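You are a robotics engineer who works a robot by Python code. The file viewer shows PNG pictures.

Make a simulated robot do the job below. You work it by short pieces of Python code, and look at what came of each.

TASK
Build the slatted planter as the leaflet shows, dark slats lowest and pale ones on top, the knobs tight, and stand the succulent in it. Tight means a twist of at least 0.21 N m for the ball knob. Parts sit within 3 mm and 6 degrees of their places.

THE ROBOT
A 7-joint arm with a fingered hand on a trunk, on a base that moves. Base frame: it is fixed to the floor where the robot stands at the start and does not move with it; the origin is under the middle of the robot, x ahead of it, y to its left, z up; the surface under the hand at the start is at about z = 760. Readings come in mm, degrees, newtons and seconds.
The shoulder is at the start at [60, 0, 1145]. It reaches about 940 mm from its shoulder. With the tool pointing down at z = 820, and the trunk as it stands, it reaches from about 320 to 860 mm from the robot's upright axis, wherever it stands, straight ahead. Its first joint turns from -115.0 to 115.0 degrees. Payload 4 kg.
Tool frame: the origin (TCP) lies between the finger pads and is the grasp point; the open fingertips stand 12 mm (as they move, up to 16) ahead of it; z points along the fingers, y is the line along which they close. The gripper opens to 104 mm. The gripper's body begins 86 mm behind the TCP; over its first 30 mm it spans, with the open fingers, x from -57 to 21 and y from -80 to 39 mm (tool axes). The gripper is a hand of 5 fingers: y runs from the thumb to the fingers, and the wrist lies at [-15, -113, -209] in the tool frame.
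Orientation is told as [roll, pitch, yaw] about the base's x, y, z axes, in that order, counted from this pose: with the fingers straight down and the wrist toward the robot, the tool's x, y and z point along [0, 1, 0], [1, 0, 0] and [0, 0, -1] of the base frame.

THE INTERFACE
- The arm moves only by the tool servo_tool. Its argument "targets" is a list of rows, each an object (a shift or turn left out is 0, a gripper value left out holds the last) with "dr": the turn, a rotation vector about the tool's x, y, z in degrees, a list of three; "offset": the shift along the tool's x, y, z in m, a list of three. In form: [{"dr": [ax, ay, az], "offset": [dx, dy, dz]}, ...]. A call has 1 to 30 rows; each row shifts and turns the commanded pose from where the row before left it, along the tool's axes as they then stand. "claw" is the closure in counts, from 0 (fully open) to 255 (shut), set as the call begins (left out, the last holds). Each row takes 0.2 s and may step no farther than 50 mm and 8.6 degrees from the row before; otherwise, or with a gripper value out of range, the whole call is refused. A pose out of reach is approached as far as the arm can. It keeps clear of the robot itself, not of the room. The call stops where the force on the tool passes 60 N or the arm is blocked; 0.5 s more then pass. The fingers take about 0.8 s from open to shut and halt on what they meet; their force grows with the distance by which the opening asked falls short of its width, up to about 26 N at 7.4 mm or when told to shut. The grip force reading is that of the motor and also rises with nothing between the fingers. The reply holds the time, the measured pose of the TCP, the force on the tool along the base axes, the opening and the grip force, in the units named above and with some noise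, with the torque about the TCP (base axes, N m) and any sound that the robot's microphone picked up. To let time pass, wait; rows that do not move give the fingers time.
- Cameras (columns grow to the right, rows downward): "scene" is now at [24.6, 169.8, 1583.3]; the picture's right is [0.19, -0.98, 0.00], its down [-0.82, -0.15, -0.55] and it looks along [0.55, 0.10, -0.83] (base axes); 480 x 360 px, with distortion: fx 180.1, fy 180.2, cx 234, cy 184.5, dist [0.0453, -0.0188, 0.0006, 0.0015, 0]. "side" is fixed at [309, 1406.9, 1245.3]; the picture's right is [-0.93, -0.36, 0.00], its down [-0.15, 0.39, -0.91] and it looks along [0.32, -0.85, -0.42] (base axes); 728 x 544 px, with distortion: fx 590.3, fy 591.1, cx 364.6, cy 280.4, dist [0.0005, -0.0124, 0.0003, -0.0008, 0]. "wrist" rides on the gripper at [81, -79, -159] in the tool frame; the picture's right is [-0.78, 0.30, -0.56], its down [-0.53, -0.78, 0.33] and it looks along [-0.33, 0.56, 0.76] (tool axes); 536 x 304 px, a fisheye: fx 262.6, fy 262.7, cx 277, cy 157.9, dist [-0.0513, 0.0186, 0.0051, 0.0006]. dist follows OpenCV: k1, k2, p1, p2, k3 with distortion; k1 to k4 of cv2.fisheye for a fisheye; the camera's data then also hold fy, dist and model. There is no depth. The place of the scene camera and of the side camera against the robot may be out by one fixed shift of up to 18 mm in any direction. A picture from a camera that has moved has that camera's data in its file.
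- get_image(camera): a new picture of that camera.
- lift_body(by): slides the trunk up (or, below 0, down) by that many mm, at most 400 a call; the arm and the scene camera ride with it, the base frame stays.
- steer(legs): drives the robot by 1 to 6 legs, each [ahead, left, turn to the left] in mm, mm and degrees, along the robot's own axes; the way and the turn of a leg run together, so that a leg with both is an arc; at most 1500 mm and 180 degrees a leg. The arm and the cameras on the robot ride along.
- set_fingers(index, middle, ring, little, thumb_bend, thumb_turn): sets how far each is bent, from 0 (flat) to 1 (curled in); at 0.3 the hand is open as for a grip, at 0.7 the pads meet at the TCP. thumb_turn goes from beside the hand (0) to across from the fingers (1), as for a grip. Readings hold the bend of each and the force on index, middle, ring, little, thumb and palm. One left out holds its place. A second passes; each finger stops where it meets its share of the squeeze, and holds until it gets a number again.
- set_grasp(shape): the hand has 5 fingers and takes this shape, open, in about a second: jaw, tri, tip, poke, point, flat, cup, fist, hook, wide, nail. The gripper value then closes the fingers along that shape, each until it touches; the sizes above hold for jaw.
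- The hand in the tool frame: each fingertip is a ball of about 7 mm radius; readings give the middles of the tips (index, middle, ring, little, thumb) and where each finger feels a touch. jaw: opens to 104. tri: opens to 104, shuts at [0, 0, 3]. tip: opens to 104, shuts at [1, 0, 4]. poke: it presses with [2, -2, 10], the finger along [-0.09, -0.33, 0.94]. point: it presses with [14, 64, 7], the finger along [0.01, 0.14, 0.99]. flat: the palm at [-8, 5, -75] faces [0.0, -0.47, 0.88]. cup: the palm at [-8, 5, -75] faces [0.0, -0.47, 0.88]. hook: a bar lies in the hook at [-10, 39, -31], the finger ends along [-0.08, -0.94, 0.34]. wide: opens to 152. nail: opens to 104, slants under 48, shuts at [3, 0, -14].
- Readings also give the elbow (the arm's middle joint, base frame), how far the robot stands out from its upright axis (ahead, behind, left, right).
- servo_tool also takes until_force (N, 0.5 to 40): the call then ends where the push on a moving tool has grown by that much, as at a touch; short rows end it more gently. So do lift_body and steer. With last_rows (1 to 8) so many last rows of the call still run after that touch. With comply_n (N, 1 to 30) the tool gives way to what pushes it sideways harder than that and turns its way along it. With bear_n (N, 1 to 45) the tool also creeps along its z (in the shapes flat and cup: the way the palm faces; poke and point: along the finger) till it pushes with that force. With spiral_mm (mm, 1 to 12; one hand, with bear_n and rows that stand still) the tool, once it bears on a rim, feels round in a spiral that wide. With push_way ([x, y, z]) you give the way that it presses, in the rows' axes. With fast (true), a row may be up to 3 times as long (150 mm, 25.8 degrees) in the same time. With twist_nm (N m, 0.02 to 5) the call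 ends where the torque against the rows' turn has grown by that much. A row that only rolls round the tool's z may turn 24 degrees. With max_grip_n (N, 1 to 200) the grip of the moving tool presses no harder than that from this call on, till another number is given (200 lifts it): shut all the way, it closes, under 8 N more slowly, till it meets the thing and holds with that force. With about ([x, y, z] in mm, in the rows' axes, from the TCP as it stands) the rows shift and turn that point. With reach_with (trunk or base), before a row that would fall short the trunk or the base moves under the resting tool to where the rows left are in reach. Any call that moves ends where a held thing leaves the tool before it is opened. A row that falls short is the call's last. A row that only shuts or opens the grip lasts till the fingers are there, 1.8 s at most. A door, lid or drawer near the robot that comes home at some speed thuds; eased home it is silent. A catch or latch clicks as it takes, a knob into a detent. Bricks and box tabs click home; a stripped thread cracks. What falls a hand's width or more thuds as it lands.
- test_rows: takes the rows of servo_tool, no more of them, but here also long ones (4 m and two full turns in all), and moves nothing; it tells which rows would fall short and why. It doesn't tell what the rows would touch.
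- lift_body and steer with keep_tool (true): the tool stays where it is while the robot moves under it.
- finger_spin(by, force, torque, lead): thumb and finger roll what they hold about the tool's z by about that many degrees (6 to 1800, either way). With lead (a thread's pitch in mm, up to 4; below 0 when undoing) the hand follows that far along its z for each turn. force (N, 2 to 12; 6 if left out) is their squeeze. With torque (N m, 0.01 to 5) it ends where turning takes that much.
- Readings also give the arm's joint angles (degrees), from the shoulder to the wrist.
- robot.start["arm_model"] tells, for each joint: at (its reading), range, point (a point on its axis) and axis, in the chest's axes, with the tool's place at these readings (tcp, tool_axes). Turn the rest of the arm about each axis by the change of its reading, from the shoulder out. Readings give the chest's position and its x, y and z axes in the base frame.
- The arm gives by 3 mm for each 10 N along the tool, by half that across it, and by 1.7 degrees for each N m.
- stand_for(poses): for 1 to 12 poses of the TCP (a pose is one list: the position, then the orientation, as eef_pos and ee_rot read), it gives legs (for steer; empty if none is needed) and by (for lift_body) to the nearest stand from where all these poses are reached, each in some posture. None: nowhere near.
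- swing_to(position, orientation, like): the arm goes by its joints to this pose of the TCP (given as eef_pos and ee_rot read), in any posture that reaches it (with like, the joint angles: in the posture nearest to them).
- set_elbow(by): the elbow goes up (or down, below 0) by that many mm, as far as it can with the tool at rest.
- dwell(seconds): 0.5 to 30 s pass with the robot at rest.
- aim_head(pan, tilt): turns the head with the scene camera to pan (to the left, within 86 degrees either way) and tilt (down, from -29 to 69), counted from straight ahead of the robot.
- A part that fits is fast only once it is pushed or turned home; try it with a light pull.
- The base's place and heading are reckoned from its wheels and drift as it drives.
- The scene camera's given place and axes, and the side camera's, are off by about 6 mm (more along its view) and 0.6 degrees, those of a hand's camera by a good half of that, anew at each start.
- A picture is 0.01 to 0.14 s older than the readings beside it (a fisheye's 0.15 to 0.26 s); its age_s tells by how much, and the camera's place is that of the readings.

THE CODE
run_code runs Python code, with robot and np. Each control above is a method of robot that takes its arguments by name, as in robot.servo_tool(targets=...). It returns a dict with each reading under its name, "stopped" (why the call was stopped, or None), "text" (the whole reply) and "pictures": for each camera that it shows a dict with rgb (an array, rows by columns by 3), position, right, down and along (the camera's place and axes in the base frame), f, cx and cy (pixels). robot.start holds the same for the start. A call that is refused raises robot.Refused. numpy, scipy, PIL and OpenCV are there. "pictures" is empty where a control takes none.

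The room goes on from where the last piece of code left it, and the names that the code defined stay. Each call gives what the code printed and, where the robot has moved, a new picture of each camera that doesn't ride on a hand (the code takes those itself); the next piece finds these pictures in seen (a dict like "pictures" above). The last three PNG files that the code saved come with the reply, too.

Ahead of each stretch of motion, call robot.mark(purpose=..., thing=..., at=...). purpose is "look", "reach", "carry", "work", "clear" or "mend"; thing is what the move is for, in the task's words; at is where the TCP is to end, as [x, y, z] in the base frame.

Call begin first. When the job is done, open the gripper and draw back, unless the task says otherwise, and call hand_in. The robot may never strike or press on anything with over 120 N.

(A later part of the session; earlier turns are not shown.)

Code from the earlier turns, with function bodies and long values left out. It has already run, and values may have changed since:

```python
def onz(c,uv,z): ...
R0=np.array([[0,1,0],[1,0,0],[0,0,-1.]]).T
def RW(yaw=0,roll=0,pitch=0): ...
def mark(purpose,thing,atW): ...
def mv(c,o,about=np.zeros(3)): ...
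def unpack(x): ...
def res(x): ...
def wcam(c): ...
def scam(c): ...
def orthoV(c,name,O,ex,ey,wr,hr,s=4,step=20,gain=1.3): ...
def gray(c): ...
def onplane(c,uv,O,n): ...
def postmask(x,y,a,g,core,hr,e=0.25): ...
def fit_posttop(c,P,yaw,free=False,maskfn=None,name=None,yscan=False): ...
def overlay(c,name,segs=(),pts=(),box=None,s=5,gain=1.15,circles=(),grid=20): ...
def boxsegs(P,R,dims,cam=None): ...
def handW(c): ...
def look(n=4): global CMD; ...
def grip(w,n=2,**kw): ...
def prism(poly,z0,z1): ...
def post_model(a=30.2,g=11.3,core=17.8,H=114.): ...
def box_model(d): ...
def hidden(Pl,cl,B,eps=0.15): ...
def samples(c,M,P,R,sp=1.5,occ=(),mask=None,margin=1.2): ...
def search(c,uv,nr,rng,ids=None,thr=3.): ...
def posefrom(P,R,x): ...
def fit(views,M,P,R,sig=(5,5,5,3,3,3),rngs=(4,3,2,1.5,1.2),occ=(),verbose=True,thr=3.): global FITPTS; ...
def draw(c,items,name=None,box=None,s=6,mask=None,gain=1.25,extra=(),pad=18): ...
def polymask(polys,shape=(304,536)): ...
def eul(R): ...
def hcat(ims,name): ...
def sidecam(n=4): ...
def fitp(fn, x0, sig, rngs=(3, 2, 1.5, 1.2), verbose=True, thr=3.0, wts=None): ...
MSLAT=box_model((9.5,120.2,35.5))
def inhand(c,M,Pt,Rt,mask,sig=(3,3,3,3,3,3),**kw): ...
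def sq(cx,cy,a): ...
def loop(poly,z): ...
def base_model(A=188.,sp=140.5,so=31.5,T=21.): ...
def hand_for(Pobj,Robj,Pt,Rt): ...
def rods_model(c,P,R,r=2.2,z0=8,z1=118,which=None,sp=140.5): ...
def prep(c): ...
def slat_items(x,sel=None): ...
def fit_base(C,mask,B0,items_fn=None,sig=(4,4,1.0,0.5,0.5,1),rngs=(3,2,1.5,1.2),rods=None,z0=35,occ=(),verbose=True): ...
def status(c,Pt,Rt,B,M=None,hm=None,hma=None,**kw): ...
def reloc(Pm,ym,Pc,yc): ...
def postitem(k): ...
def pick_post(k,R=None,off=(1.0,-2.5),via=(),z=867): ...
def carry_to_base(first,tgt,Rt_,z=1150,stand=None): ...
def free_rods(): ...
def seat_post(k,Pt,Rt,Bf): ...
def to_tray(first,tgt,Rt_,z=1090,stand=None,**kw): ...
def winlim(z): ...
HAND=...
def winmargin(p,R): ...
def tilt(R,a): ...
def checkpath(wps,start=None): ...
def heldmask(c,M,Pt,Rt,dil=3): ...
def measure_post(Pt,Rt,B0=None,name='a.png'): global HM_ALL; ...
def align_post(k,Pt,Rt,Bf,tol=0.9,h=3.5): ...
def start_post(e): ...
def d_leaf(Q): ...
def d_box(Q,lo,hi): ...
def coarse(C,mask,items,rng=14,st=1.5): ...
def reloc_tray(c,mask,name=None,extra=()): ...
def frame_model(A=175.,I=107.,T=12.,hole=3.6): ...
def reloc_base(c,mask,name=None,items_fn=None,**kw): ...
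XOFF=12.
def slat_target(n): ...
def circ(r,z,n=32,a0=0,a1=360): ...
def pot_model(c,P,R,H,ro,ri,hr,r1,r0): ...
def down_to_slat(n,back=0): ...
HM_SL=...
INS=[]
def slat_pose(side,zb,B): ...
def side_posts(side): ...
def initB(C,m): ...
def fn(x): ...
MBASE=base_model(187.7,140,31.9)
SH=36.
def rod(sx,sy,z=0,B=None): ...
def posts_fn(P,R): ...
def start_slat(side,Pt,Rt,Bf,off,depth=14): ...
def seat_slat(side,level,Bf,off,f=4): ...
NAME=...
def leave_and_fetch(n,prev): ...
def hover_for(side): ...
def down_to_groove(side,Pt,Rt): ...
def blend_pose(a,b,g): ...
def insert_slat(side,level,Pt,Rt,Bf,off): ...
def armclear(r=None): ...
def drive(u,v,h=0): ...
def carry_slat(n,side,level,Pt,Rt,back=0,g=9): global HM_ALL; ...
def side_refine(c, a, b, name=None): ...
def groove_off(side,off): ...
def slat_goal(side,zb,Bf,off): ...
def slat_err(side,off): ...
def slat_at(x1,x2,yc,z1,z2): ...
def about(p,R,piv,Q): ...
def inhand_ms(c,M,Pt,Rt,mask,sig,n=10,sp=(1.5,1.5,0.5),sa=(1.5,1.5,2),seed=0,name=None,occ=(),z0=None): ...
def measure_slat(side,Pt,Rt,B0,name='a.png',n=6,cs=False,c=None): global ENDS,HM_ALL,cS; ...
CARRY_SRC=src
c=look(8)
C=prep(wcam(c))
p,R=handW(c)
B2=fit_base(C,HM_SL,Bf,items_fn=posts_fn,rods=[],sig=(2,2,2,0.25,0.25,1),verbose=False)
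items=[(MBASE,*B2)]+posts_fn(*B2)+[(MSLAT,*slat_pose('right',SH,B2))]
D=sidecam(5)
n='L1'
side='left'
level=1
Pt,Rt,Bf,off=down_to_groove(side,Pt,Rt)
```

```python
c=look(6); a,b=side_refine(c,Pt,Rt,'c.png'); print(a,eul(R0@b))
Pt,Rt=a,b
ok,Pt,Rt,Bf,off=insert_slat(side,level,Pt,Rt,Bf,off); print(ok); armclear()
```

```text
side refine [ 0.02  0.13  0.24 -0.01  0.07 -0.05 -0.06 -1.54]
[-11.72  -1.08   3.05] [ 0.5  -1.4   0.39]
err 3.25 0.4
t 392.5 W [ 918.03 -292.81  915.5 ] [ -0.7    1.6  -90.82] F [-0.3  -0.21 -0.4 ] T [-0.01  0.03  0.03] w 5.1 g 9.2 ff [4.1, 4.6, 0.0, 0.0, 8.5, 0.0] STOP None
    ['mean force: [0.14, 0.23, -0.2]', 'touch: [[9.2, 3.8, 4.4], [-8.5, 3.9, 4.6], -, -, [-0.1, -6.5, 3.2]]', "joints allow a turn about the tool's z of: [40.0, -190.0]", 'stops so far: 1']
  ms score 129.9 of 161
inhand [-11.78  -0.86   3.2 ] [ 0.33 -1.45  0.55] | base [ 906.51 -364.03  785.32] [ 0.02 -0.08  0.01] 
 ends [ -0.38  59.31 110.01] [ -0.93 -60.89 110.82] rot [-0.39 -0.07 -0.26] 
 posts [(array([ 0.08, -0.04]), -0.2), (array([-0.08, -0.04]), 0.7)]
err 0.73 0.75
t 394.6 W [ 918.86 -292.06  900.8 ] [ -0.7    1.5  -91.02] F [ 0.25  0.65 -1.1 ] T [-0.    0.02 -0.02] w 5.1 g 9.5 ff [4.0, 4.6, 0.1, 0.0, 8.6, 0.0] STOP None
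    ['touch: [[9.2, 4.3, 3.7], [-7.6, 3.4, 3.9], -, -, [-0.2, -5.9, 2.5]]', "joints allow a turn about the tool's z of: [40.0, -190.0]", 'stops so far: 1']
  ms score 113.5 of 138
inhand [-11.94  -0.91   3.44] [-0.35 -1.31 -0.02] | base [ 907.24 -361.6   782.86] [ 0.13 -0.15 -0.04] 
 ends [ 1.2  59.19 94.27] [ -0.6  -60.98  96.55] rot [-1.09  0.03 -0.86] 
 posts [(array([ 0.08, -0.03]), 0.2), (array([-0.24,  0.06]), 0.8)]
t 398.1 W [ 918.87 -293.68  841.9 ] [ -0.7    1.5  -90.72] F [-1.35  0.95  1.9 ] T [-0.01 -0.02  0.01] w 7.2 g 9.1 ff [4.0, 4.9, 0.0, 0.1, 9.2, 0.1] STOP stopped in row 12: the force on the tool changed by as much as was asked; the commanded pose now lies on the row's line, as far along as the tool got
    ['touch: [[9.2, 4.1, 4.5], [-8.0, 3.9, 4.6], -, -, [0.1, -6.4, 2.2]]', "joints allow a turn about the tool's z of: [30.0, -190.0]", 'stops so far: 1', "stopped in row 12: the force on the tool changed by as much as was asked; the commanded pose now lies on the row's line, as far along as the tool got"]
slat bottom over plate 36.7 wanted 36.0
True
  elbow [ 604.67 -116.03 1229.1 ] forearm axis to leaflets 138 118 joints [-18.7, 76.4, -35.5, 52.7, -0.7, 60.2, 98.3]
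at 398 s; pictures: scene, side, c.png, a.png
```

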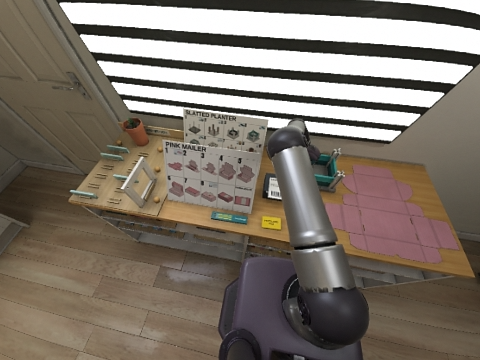

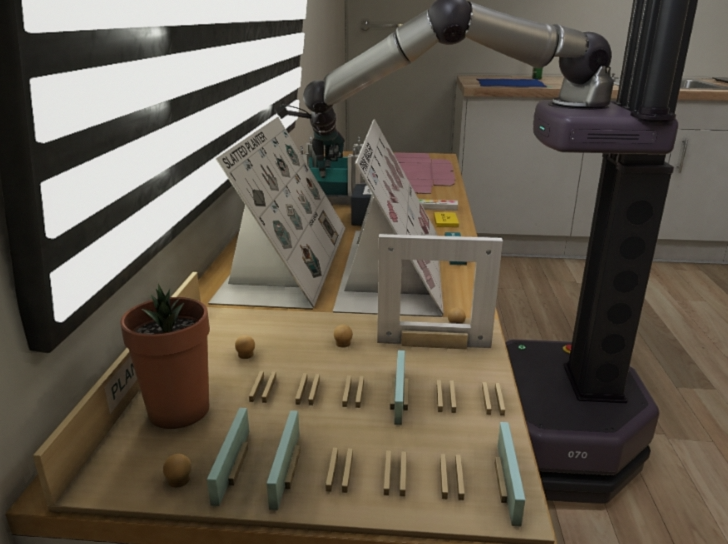

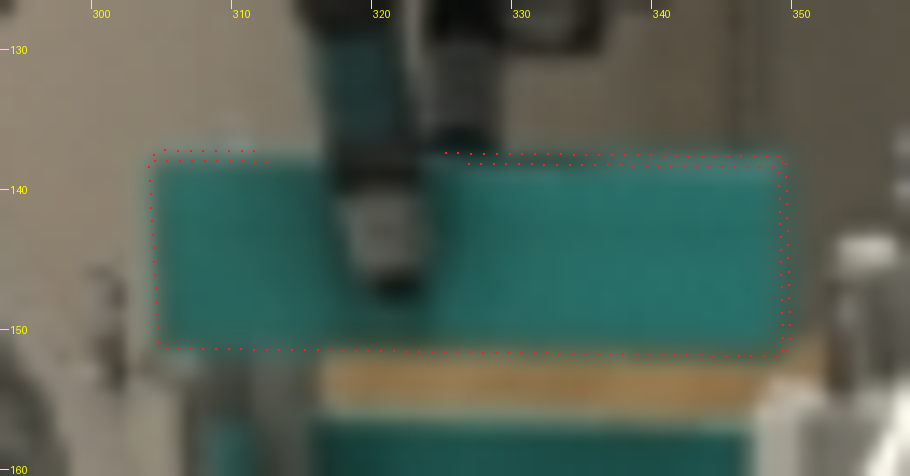

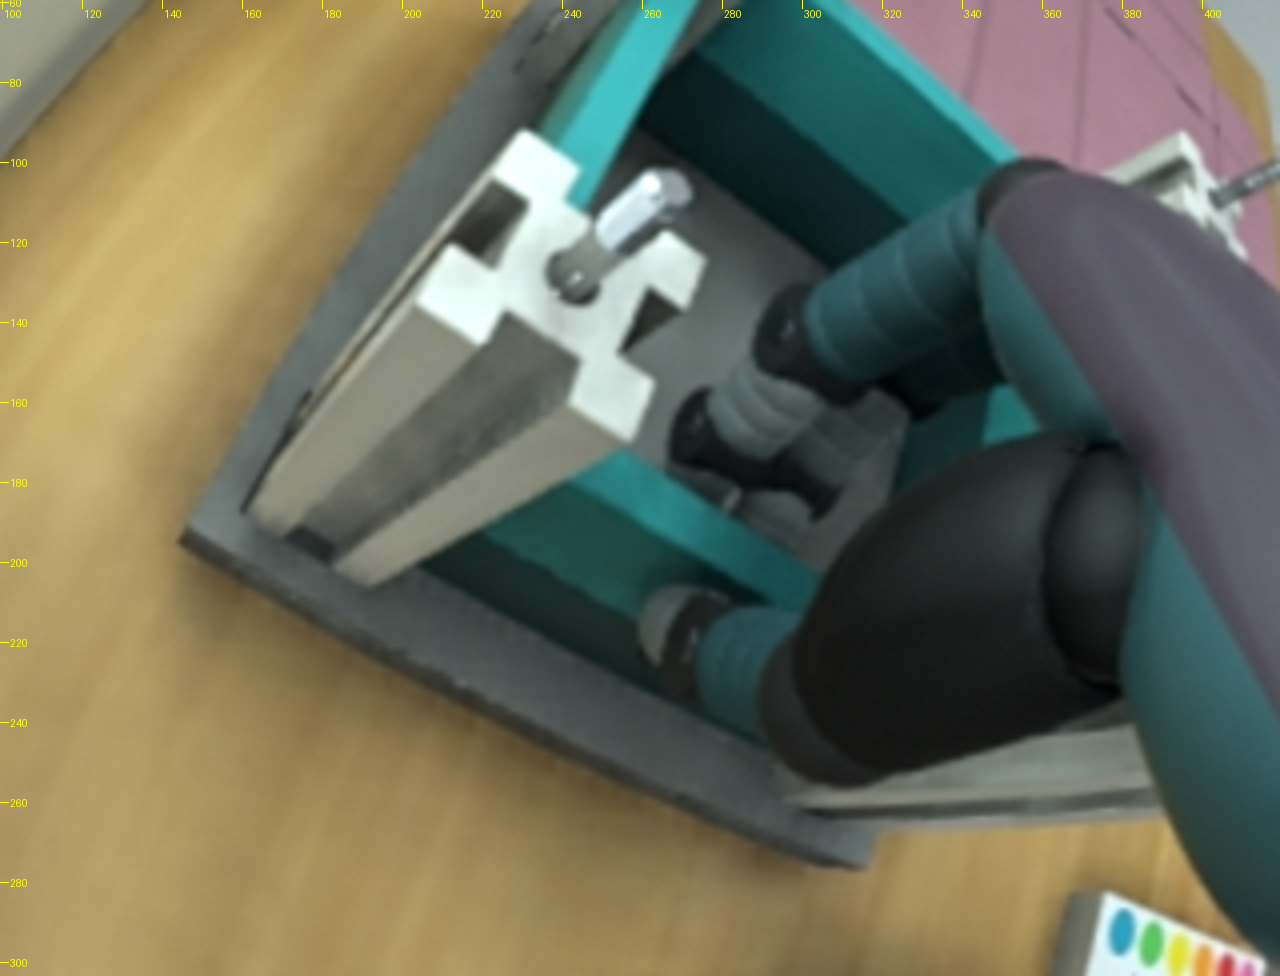

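```python
INS.append((side,level))
print(HAND, XOFF)
STT=(225,400)
XOFF=0
n='L5'; leave_and_fetch(n,'mid slat')
c=look(5); C=wcam(c); overlay(C,'a.png',box=(100,60,400,304),s=4)
```

```text
[[ -47.   17.  -83.   10.]
 [ -42.   22.  -50.    9.]
 [ -27.   27.  -42.    9.]
 [  10.   28.  -85.   12.]
 [ -12.   28.  -85.   12.]
 [   3.   38.  -38.    9.]
 [   0.   31.    3.    8.]
 [   0.  -32.    3.    8.]
 [   3.  -42.  -20.    9.]
 [   8.  -42.  -50.   13.]
 [   8.  -35.  -85.   16.]
 [ -42.  -20. -110.   16.]
 [   5.  -20. -115.   18.]
 [ -18.  -65. -140.   38.]
 [  81.  -79. -162.   26.]
 [  50.  -95. -185.   15.]
 [ -15. -113. -209.   50.]] 12.0
t 399.8 W [ 919.14 -294.1   841.7 ] [ -0.7    1.5  -90.72] F [ 0.2  -1.15  0.3 ] T [0.   0.   0.03] w 28.6 g 0.1 ff [0.0, 0.0, 0.1, 0.1, 0.0, 0.0] STOP None
    ['mean force: [0.03, -0.08, 0.67]', "joints allow a turn about the tool's z of: [30.0, -190.0]", 'stops so far: 1']
t 404.0 W [ 869.01  109.82 1086.3 ] [ 0.3  -0.1   0.28] F [-0.04 -0.09  0.1 ] T [0.   0.01 0.03] w 28.6 g 0.0 ff [0.1, 0.0, 0.0, 0.1, 0.1, 0.0] STOP None
    ["joints allow a turn about the tool's z of: [60.0, -110.0]", 'stops so far: 1']
leg [ -0.5 626.5   0. ] rob [224.14 403.92   0.88]
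t 408.0 W [ 861.52  748.73 1085.9 ] [ 0.3  -0.1   1.18] F [ 0.51  0.77 -0.3 ] T [ 0.02 -0.02 -0.02] w 28.6 g 0.0 ff [0.0, 0.1, 0.0, 0.0, 0.0, 0.0] STOP None
    ['stops so far: 1']
  coarse [2.5 8.5]
  fitp n 268 med|r| 0.23 
   x  [3.2  7.79 0.3  0.25] 
   sd [0.24 0.48 0.14 0.9 ]
  reloc shift [-3.2  -7.79] turn -0.3 rob [219.44 398.85   0.58]
at 409 s; pictures: scene, side, b.png, a.png
```

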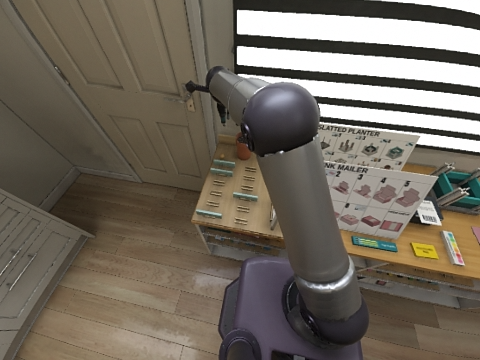

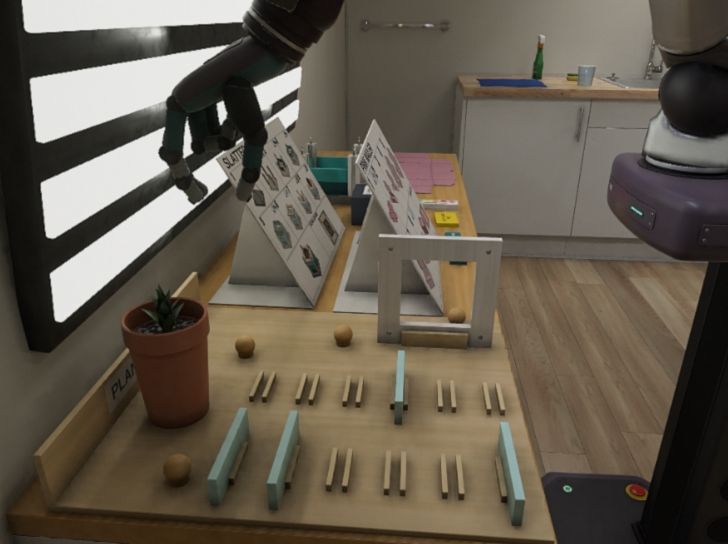

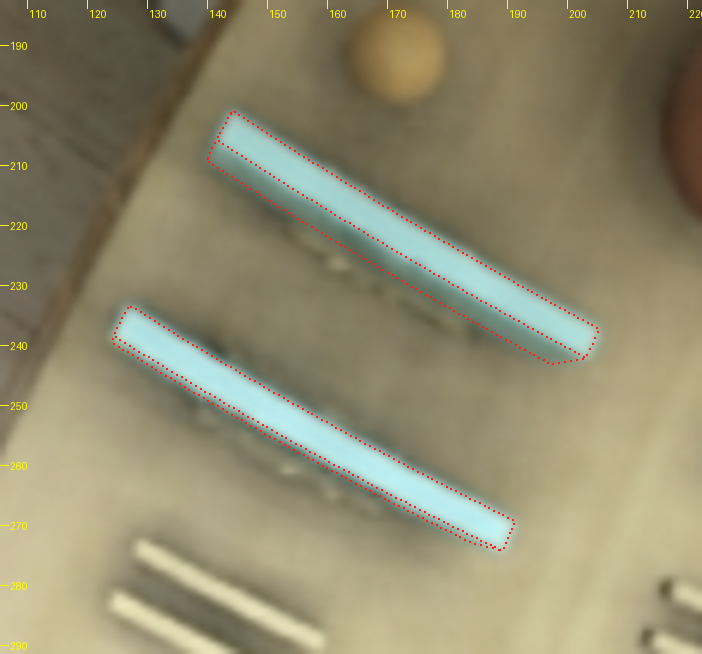

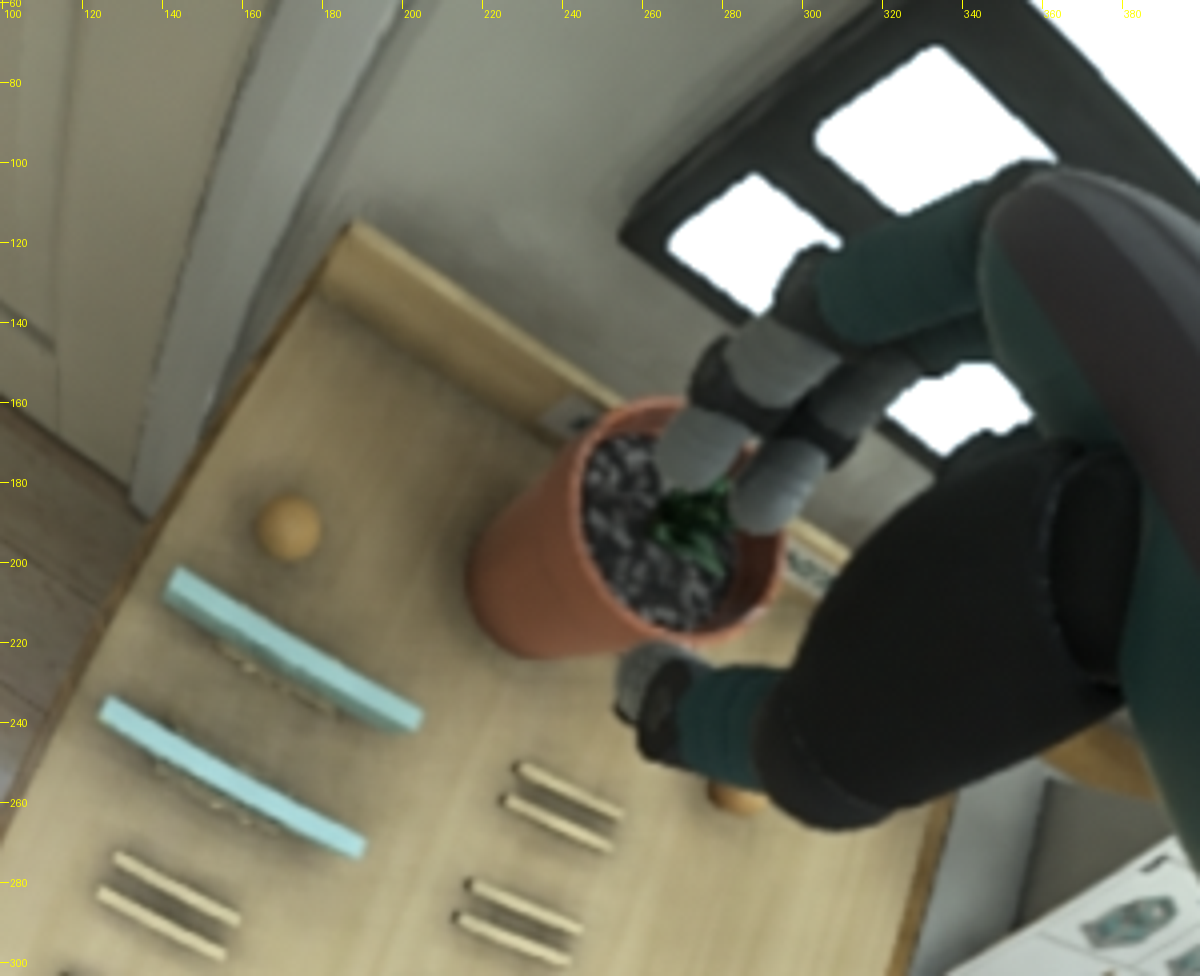

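```python
print(onz(C,(171.8,191.6),787.2))
tg=slat_target(n); mark('reach',NAME[n],tg)
Q=tg+HAND[:,:3]@RW(0).T
print(np.round(np.hypot(Q[:,0]-968.8,Q[:,1]-666.6)-50-HAND[:,3],1))
Pt,Rt=down_to_slat(n,back=20); ZG=Pt[2]; armclear()
```

```text
[[922.83 787.64 787.2 ]]
[ 33.4  33.   38.8  63.9  46.2  55.6  57.9 102.4 111.2 110.2 101.6  62.6  86.1  91.5 173.1 175.8 124.8]
t 410.9 W [869.43 762.48 796.3 ] [ 0.1   0.1  -0.22] F [0.78 0.88 0.2 ] T [-0.01 -0.01 -0.02] w 28.6 g 0.0 ff [0.0, 0.1, 0.1, 0.0, 0.0, 0.1] STOP None
    ['mean force: [-0.22, 0.5, -0.24]', "joints allow a turn about the tool's z of: [50.0, -100.0]", 'stops so far: 1']
  fit n 155 med|r| 0.25 dx [-0.02  0.38  0.52  0.05 -0.58 -0.11] sd [0.36 0.19 0.63 0.27 0.32 0.29]
slat [869.78 763.28 788.82] [ 0.05 -0.58 -0.11] in tool [ 0.06 -1.2   6.28]
  elbow [ 510.04  645.98 1235.7 ] forearm axis to leaflets 351 399 joints [-46.3, 74.9, -21.3, 60.2, -15.3, 19.5, 59.6]
at 411 s; pictures: scene, side, a.png
```

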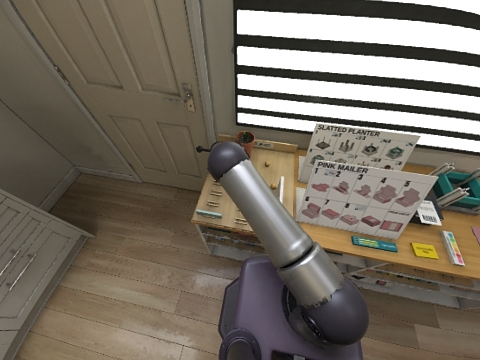

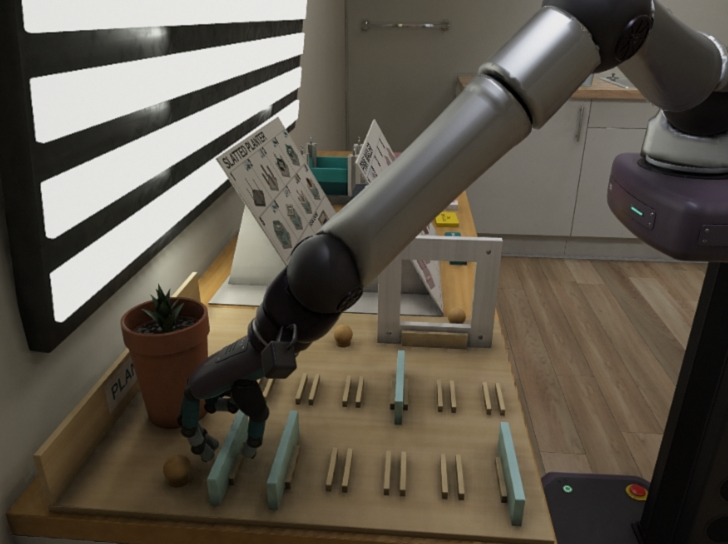

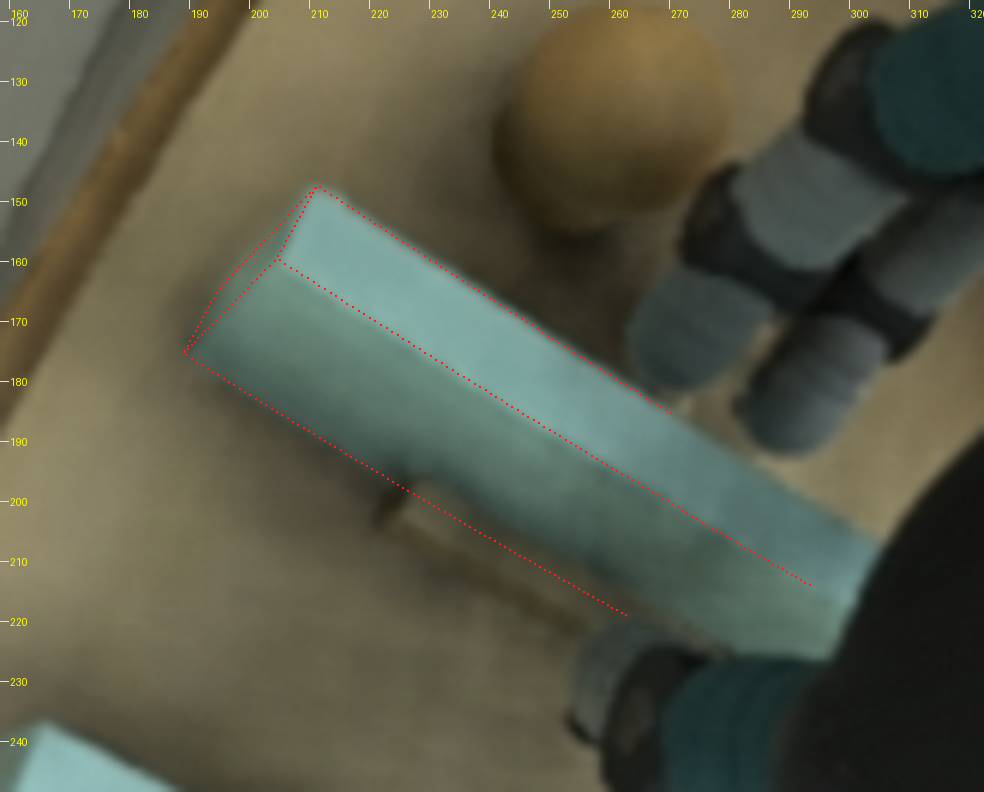

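```python
CARRY_SRC=CARRY_SRC.replace("-18<Pt[0]<-8","-18<Pt[0]<4"); exec(CARRY_SRC)
side='back'; level=2
Pt,Rt=carry_slat(n,side,level,Pt,Rt,back=15)
Pt,Rt,Bf,off=down_to_groove(side,Pt,Rt); armclear()
```

```text
t 413.0 W [869.63 762.18 796.  ] [ 0.1   0.1  -0.22] F [0.4  1.02 0.4 ] T [-0.01 -0.01  0.01] w 6.7 g 9.0 ff [4.8, 3.8, 0.1, 0.0, 8.0, 0.0] STOP None
    ['mean force: [0.57, 0.24, 0.15]', 'touch: [[8.7, 3.1, 5.0], [-8.1, 3.3, 3.4], -, -, [-0.1, -7.4, 2.1]]', "joints allow a turn about the tool's z of: [50.0, -100.0]", 'stops so far: 1']
t 417.4 W [ 927.32  194.77 1089.1 ] [-0.2  -0.3   0.38] F [-0.39 -0.71 -0.3 ] T [-0.02  0.04 -0.02] w 5.5 g 8.8 ff [4.4, 3.4, 0.1, 0.0, 7.9, 0.1] STOP None
    ['touch: [[9.3, 2.5, 4.1], [-8.7, 2.7, 4.2], -, -, [0.3, -7.3, 3.3]]', "joints allow a turn about the tool's z of: [110.0, -60.0]", 'stops so far: 1']
leg [   2.8 -548.9   -0.6] rob [ 222.31 -157.91   -0.02]
t 420.4 W [ 930.9  -365.93 1090.2 ] [-0.2  -0.3  -0.02] F [-0.04 -0.09 -0.2 ] T [ 0.01 -0.    0.02] w 5.5 g 9.2 ff [4.3, 3.3, 0.0, 0.0, 7.9, 0.0] STOP None
    ['touch: [[8.8, 2.9, 3.8], [-9.7, 3.2, 4.6], -, -, [-0.5, -7.0, 3.4]]', 'stops so far: 1']
  elbow [ 491.06 -278.92 1398.3 ] forearm axis to leaflets 418 413 joints [30.3, 43.4, 13.6, 63.9, 6.9, 38.7, -27.2]
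  ms score 150.4 of 188
inhand [ 0.01 -2.41  4.45] [ 0.15 -1.08  1.21]
  coarse [-3.  0.]
  fitp n 1000 med|r| 0.21 
   x  [-0.48 -0.41  0.02  0.01  0.01  0.06] 
   sd [0.09 0.08 0.24 0.04 0.05 0.05]
  reloc shift [3.48 0.41] turn -0.06 rob [ 226.08 -156.6    -0.18]
t 422.9 W [ 976.93 -361.83  920.5 ] [-0.3   1.1  -1.18] F [-0.91  0.15  0.  ] T [-0.03 -0.02  0.01] w 5.5 g 9.2 ff [4.3, 3.4, 0.0, 0.0, 7.8, 0.0] STOP None
    ['mean force: [0.0, -0.03, -0.85]', 'touch: [[9.1, 3.2, 3.3], [-9.7, 3.1, 4.0], -, -, [0.2, -7.7, 2.6]]', "joints allow a turn about the tool's z of: [90.0, -50.0]", 'stops so far: 1']
  ms score 162.9 of 189
inhand [-0.06 -2.25  4.92] [ 0.05 -0.99  1.15] | base [ 906.39 -362.2   783.39] [-0.21 -0.11 -0.07] 
 ends [ -0.41  59.07 114.81] [ -0.47 -61.13 114.6 ] rot [ 0.1   0.15 -0.03] 
 posts [(array([-0.03, -0.26]), -0.0), (array([ 0.18, -0.45]), 0.5)]
  elbow [ 569.97 -293.14 1297.7 ] forearm axis to leaflets 329 320 joints [26.3, 63.4, 11.8, 56.1, 5.3, 27.2, -26.9]
at 423 s; pictures: scene, side, b.png, c.png, a.png
```

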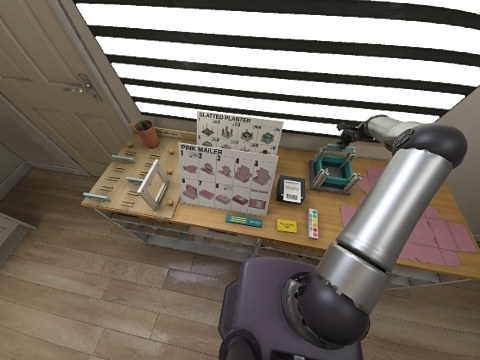

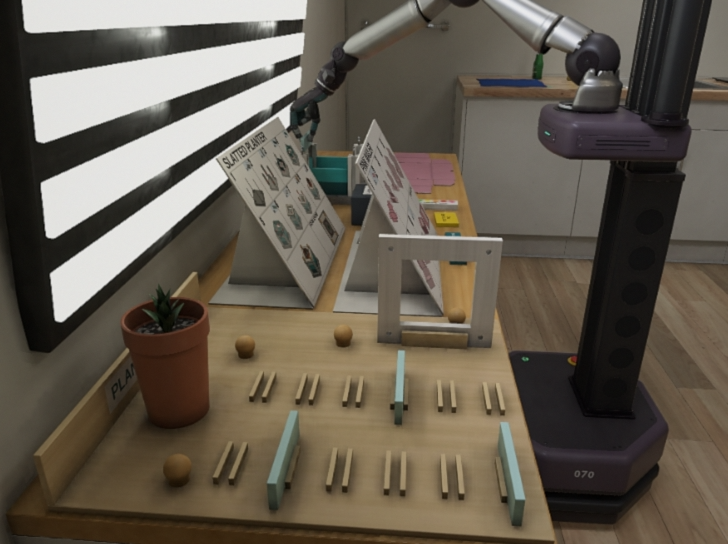

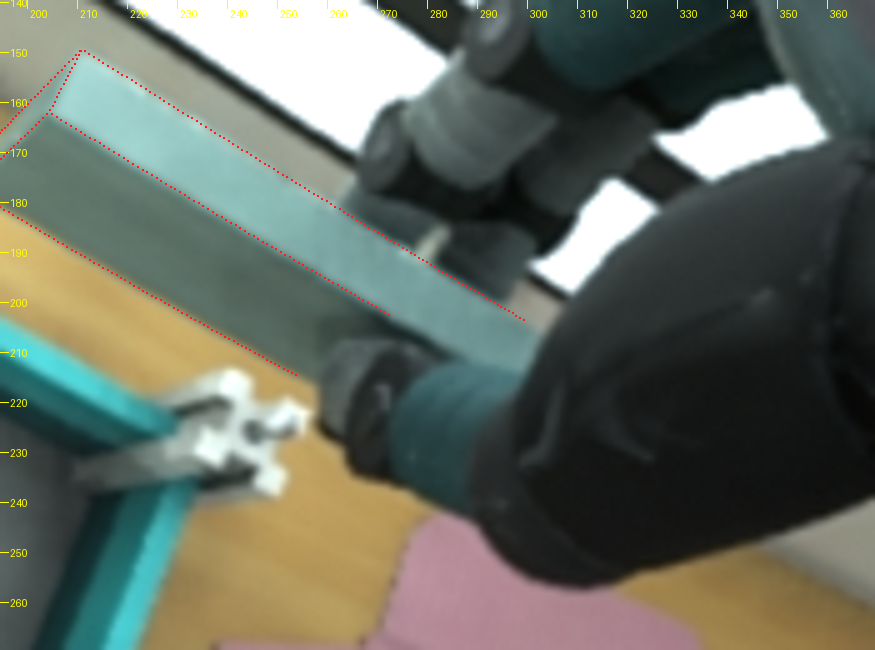

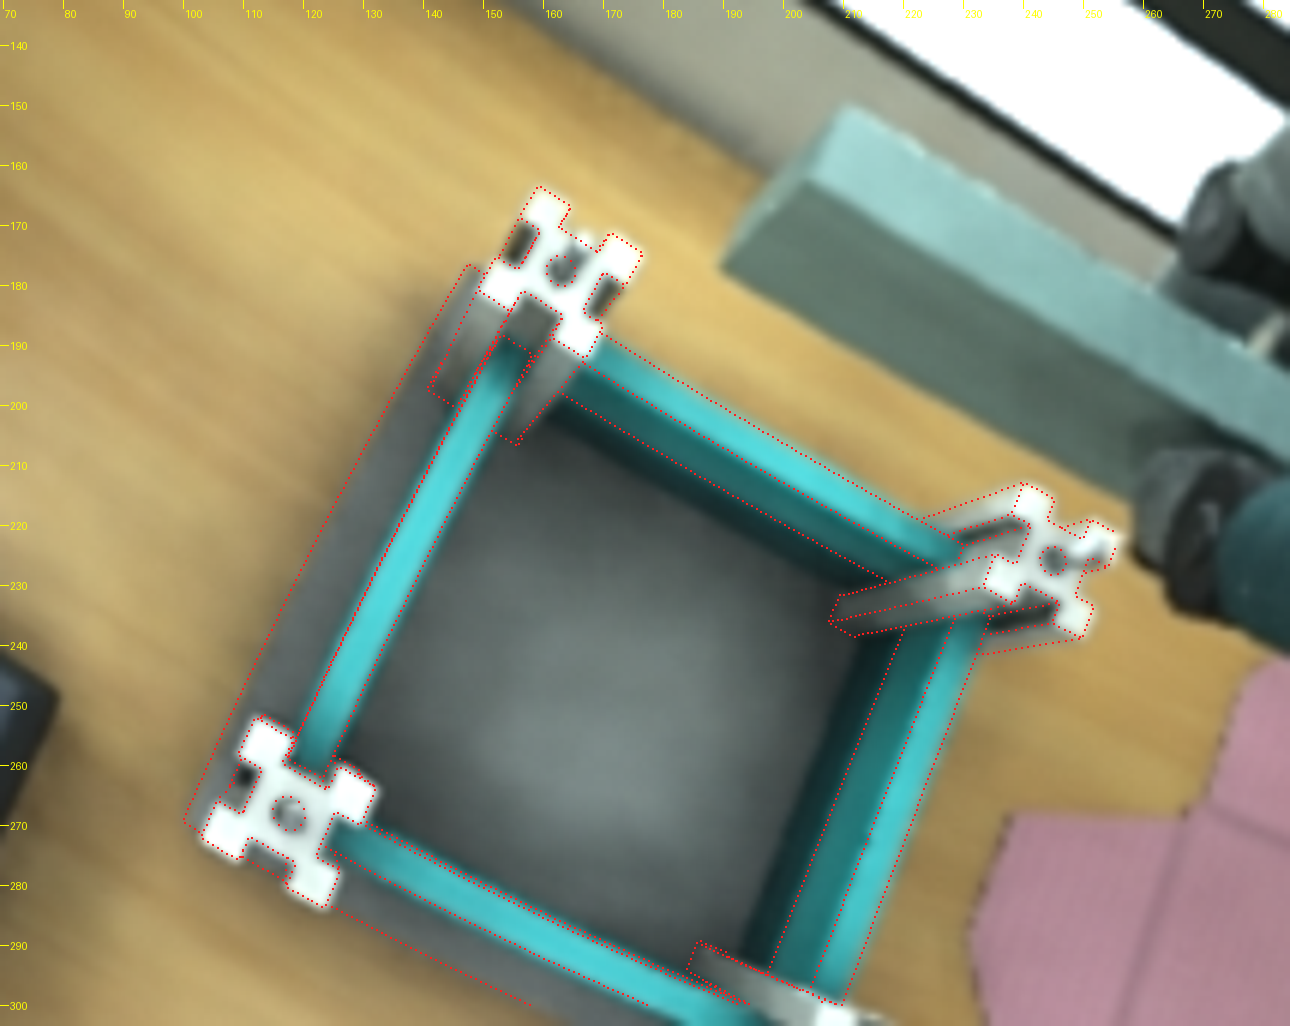

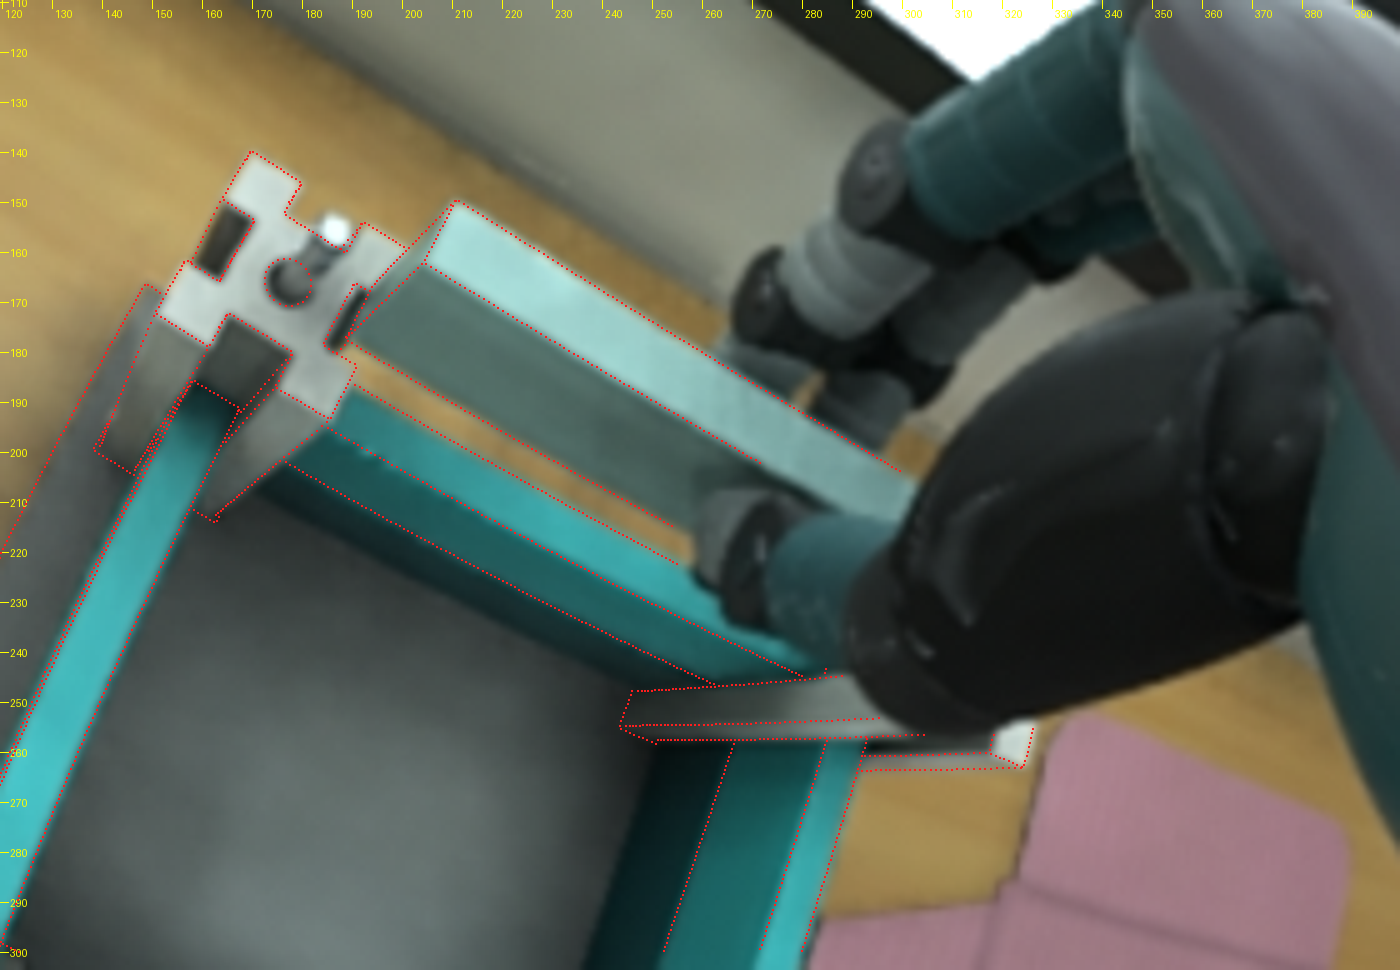

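```python
def seat_check(side,level):
    c=look(6); C=prep(wcam(c)); p,R=handW(c)
    B2=fit_base(C,HM_SL,Bf,items_fn=posts_fn,rods=[],sig=(2,2,2,0.25,0.25,1),verbose=False); print('vision: slat bottom',round((p+R@Pt)[2]-17.75-B2[0][2],1))
    draw(C,[(MBASE,*B2)]+posts_fn(*B2)+[(MSLAT,*slat_pose(side,level*SH,B2))],'a.png',mask=HM_SL,box=(110,80,400,304),s=4)
ok,Pt,Rt,Bf,off=insert_slat(side,level,Pt,Rt,Bf,off); print(ok); armclear()
if ok: seat_check(side,level)
```

```text
err 0.56 0.68
t 425.1 W [ 977.5  -362.28  902.4 ] [-0.3   1.1  -1.18] F [ 0.34 -0.24 -0.3 ] T [ 0.    0.01 -0.03] w 5.4 g 9.1 ff [4.6, 3.3, 0.1, 0.0, 7.9, 0.1] STOP None
    ['touch: [[8.9, 2.7, 4.2], [-9.8, 2.9, 4.3], -, -, [-0.1, -7.3, 3.2]]', "joints allow a turn about the tool's z of: [90.0, -50.0]", 'stops so far: 1']
  ms score 132.5 of 173
inhand [ 0.1  -2.3   4.95] [ 0.67 -0.9   1.68] | base [ 907.16 -361.26  783.42] [-0.41 -0.16 -0.15] 
 ends [-0.59 59.93 97.36] [  0.65 -60.25  95.73] rot [0.78 0.26 0.59] 
 posts [(array([-0.03, -0.19]), -0.0), (array([ 0.38, -0.62]), -0.9)]
t 427.1 W [ 978.17 -362.22  880.1 ] [-0.3   1.1  -1.18] F [ 0.41 -0.59  0.  ] T [ 0.01 -0.06 -0.01] w 6.8 g 9.2 ff [4.1, 4.2, 0.0, 0.1, 8.3, 0.0] STOP stopped in row 6: the force on the tool changed by as much as was asked; the commanded pose now lies on the row's line, as far along as the tool got
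    ['touch: [[7.8, 3.6, 3.1], [-8.9, 3.3, 3.7], -, -, [-0.2, -7.4, 3.9]]', "joints allow a turn about the tool's z of: [90.0, -40.0]", 'stops so far: 1', "stopped in row 6: the force on the tool changed by as much as was asked; the commanded pose now lies on the row's line, as far along as the tool got"]
slat bottom over plate 73.2 wanted 72.0
True
  elbow [ 578.2 -300.6 1276.8] forearm axis to leaflets 316 308 joints [26.3, 67.8, 12.3, 55.1, 5.2, 24.1, -27.9]
vision: slat bottom 72.5
at 427 s; pictures: scene, side, a.png
```

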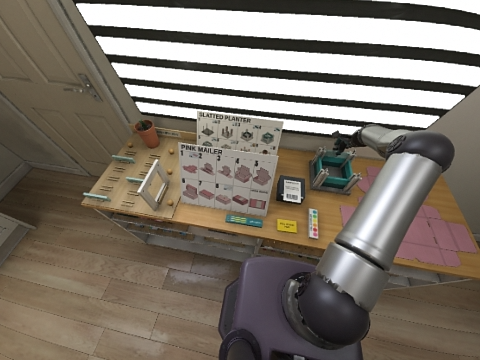

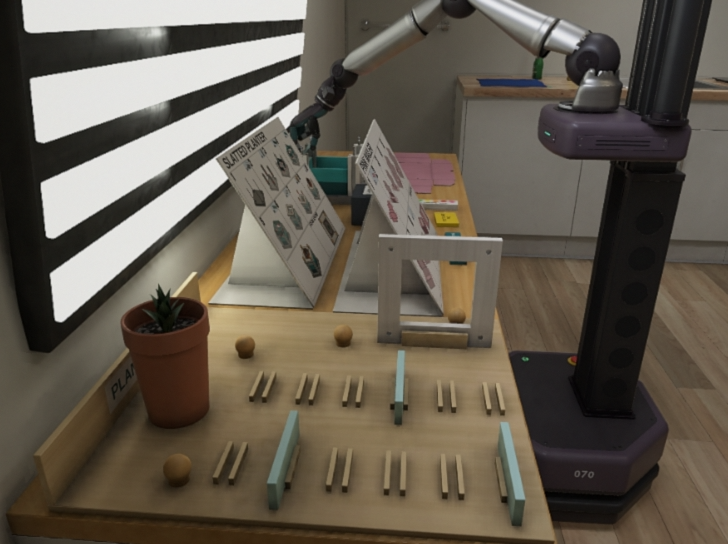

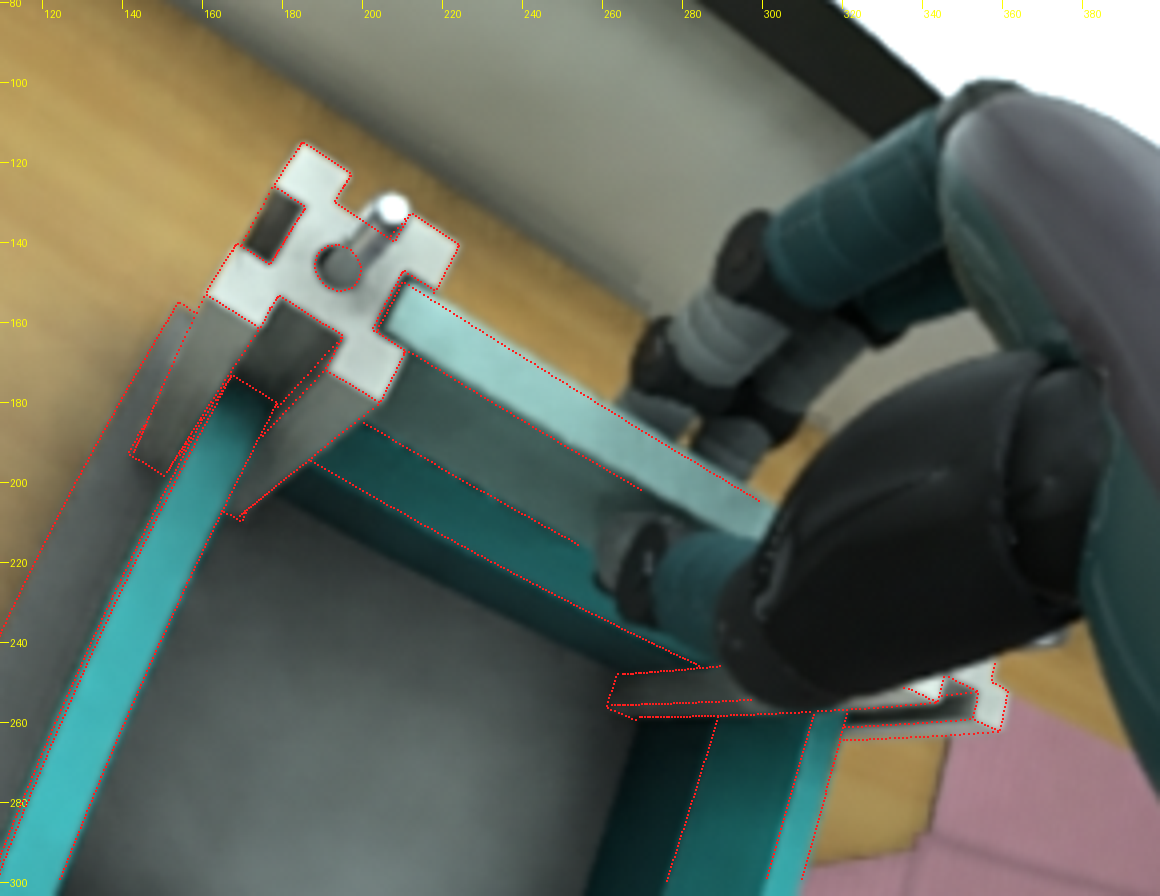

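```python
INS.append((side,level))
STT=(225,380)
n='L4'; leave_and_fetch(n,'pale slat'); Pt,Rt=down_to_slat(n); ZG=Pt[2]; armclear()
```

```text
t 428.8 W [ 978.12 -362.63  880.3 ] [-0.3   1.1  -1.18] F [0.  0.  0.3] T [-0.02  0.03 -0.01] w 29.4 g 0.1 ff [0.1, 0.1, 0.0, 0.1, 0.0, 0.0] STOP None
    ['mean force: [0.07, 0.19, 0.25]', "joints allow a turn about the tool's z of: [90.0, -40.0]", 'stops so far: 1']
t 432.7 W [ 826.86  200.04 1084.5 ] [-0.4  -0.4   0.02] F [-0.07 -1.26  0.3 ] T [ 0.    0.01 -0.01] w 29.4 g 0.1 ff [0.0, 0.0, 0.1, 0.0, 0.1, 0.0] STOP None
    ["joints allow a turn about the tool's z of: [70.0, -130.0]", 'stops so far: 1']
leg [ -1.4 536.7   0.1] rob [223.92 378.72   0.62]
t 436.0 W [ 821.31  739.6  1084.9 ] [-0.3  -0.3   0.42] F [-0.05 -0.95 -0.2 ] T [ 0.03 -0.01  0.  ] w 29.4 g 0.1 ff [0.0, 0.0, 0.0, 0.0, 0.0, 0.1] STOP None
    ['stops so far: 1']
  coarse [-3.5  7. ]
  fitp n 106 med|r| 0.16 
   x  [-3.71  5.04  0.55  0.5 ] 
   sd [0.35 0.65 0.2  1.41]
  reloc shift [ 3.71 -5.04] turn -0.55 rob [224.61 378.43   0.07]
t 438.9 W [809.81 760.28 795.2 ] [ 0.2   0.1  -0.13] F [ 0.11 -0.26  0.  ] T [ 0.    0.01 -0.01] w 29.4 g 0.0 ff [0.0, 0.0, 0.0, 0.0, 0.1, 0.0] STOP None
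    ['mean force: [-0.13, 0.24, -0.44]', "joints allow a turn about the tool's z of: [70.0, -130.0]", 'stops so far: 1']
  fit n 141 med|r| 0.2 dx [-0.05  0.3   0.54  0.1  -0.56  0.2 ] sd [0.39 0.19 0.63 0.28 0.41 0.25]
slat [809.75 761.2  788.84] [ 0.1  -0.56  0.2 ] in tool [ 1.25 -1.03  5.93]
  elbow [ 464.29  659.   1255.1 ] forearm axis to leaflets 365 419 joints [-57.1, 71.6, -26.2, 72.0, -16.4, 15.2, 68.8]
at 439 s; pictures: scene, side, b.png, a.png
```

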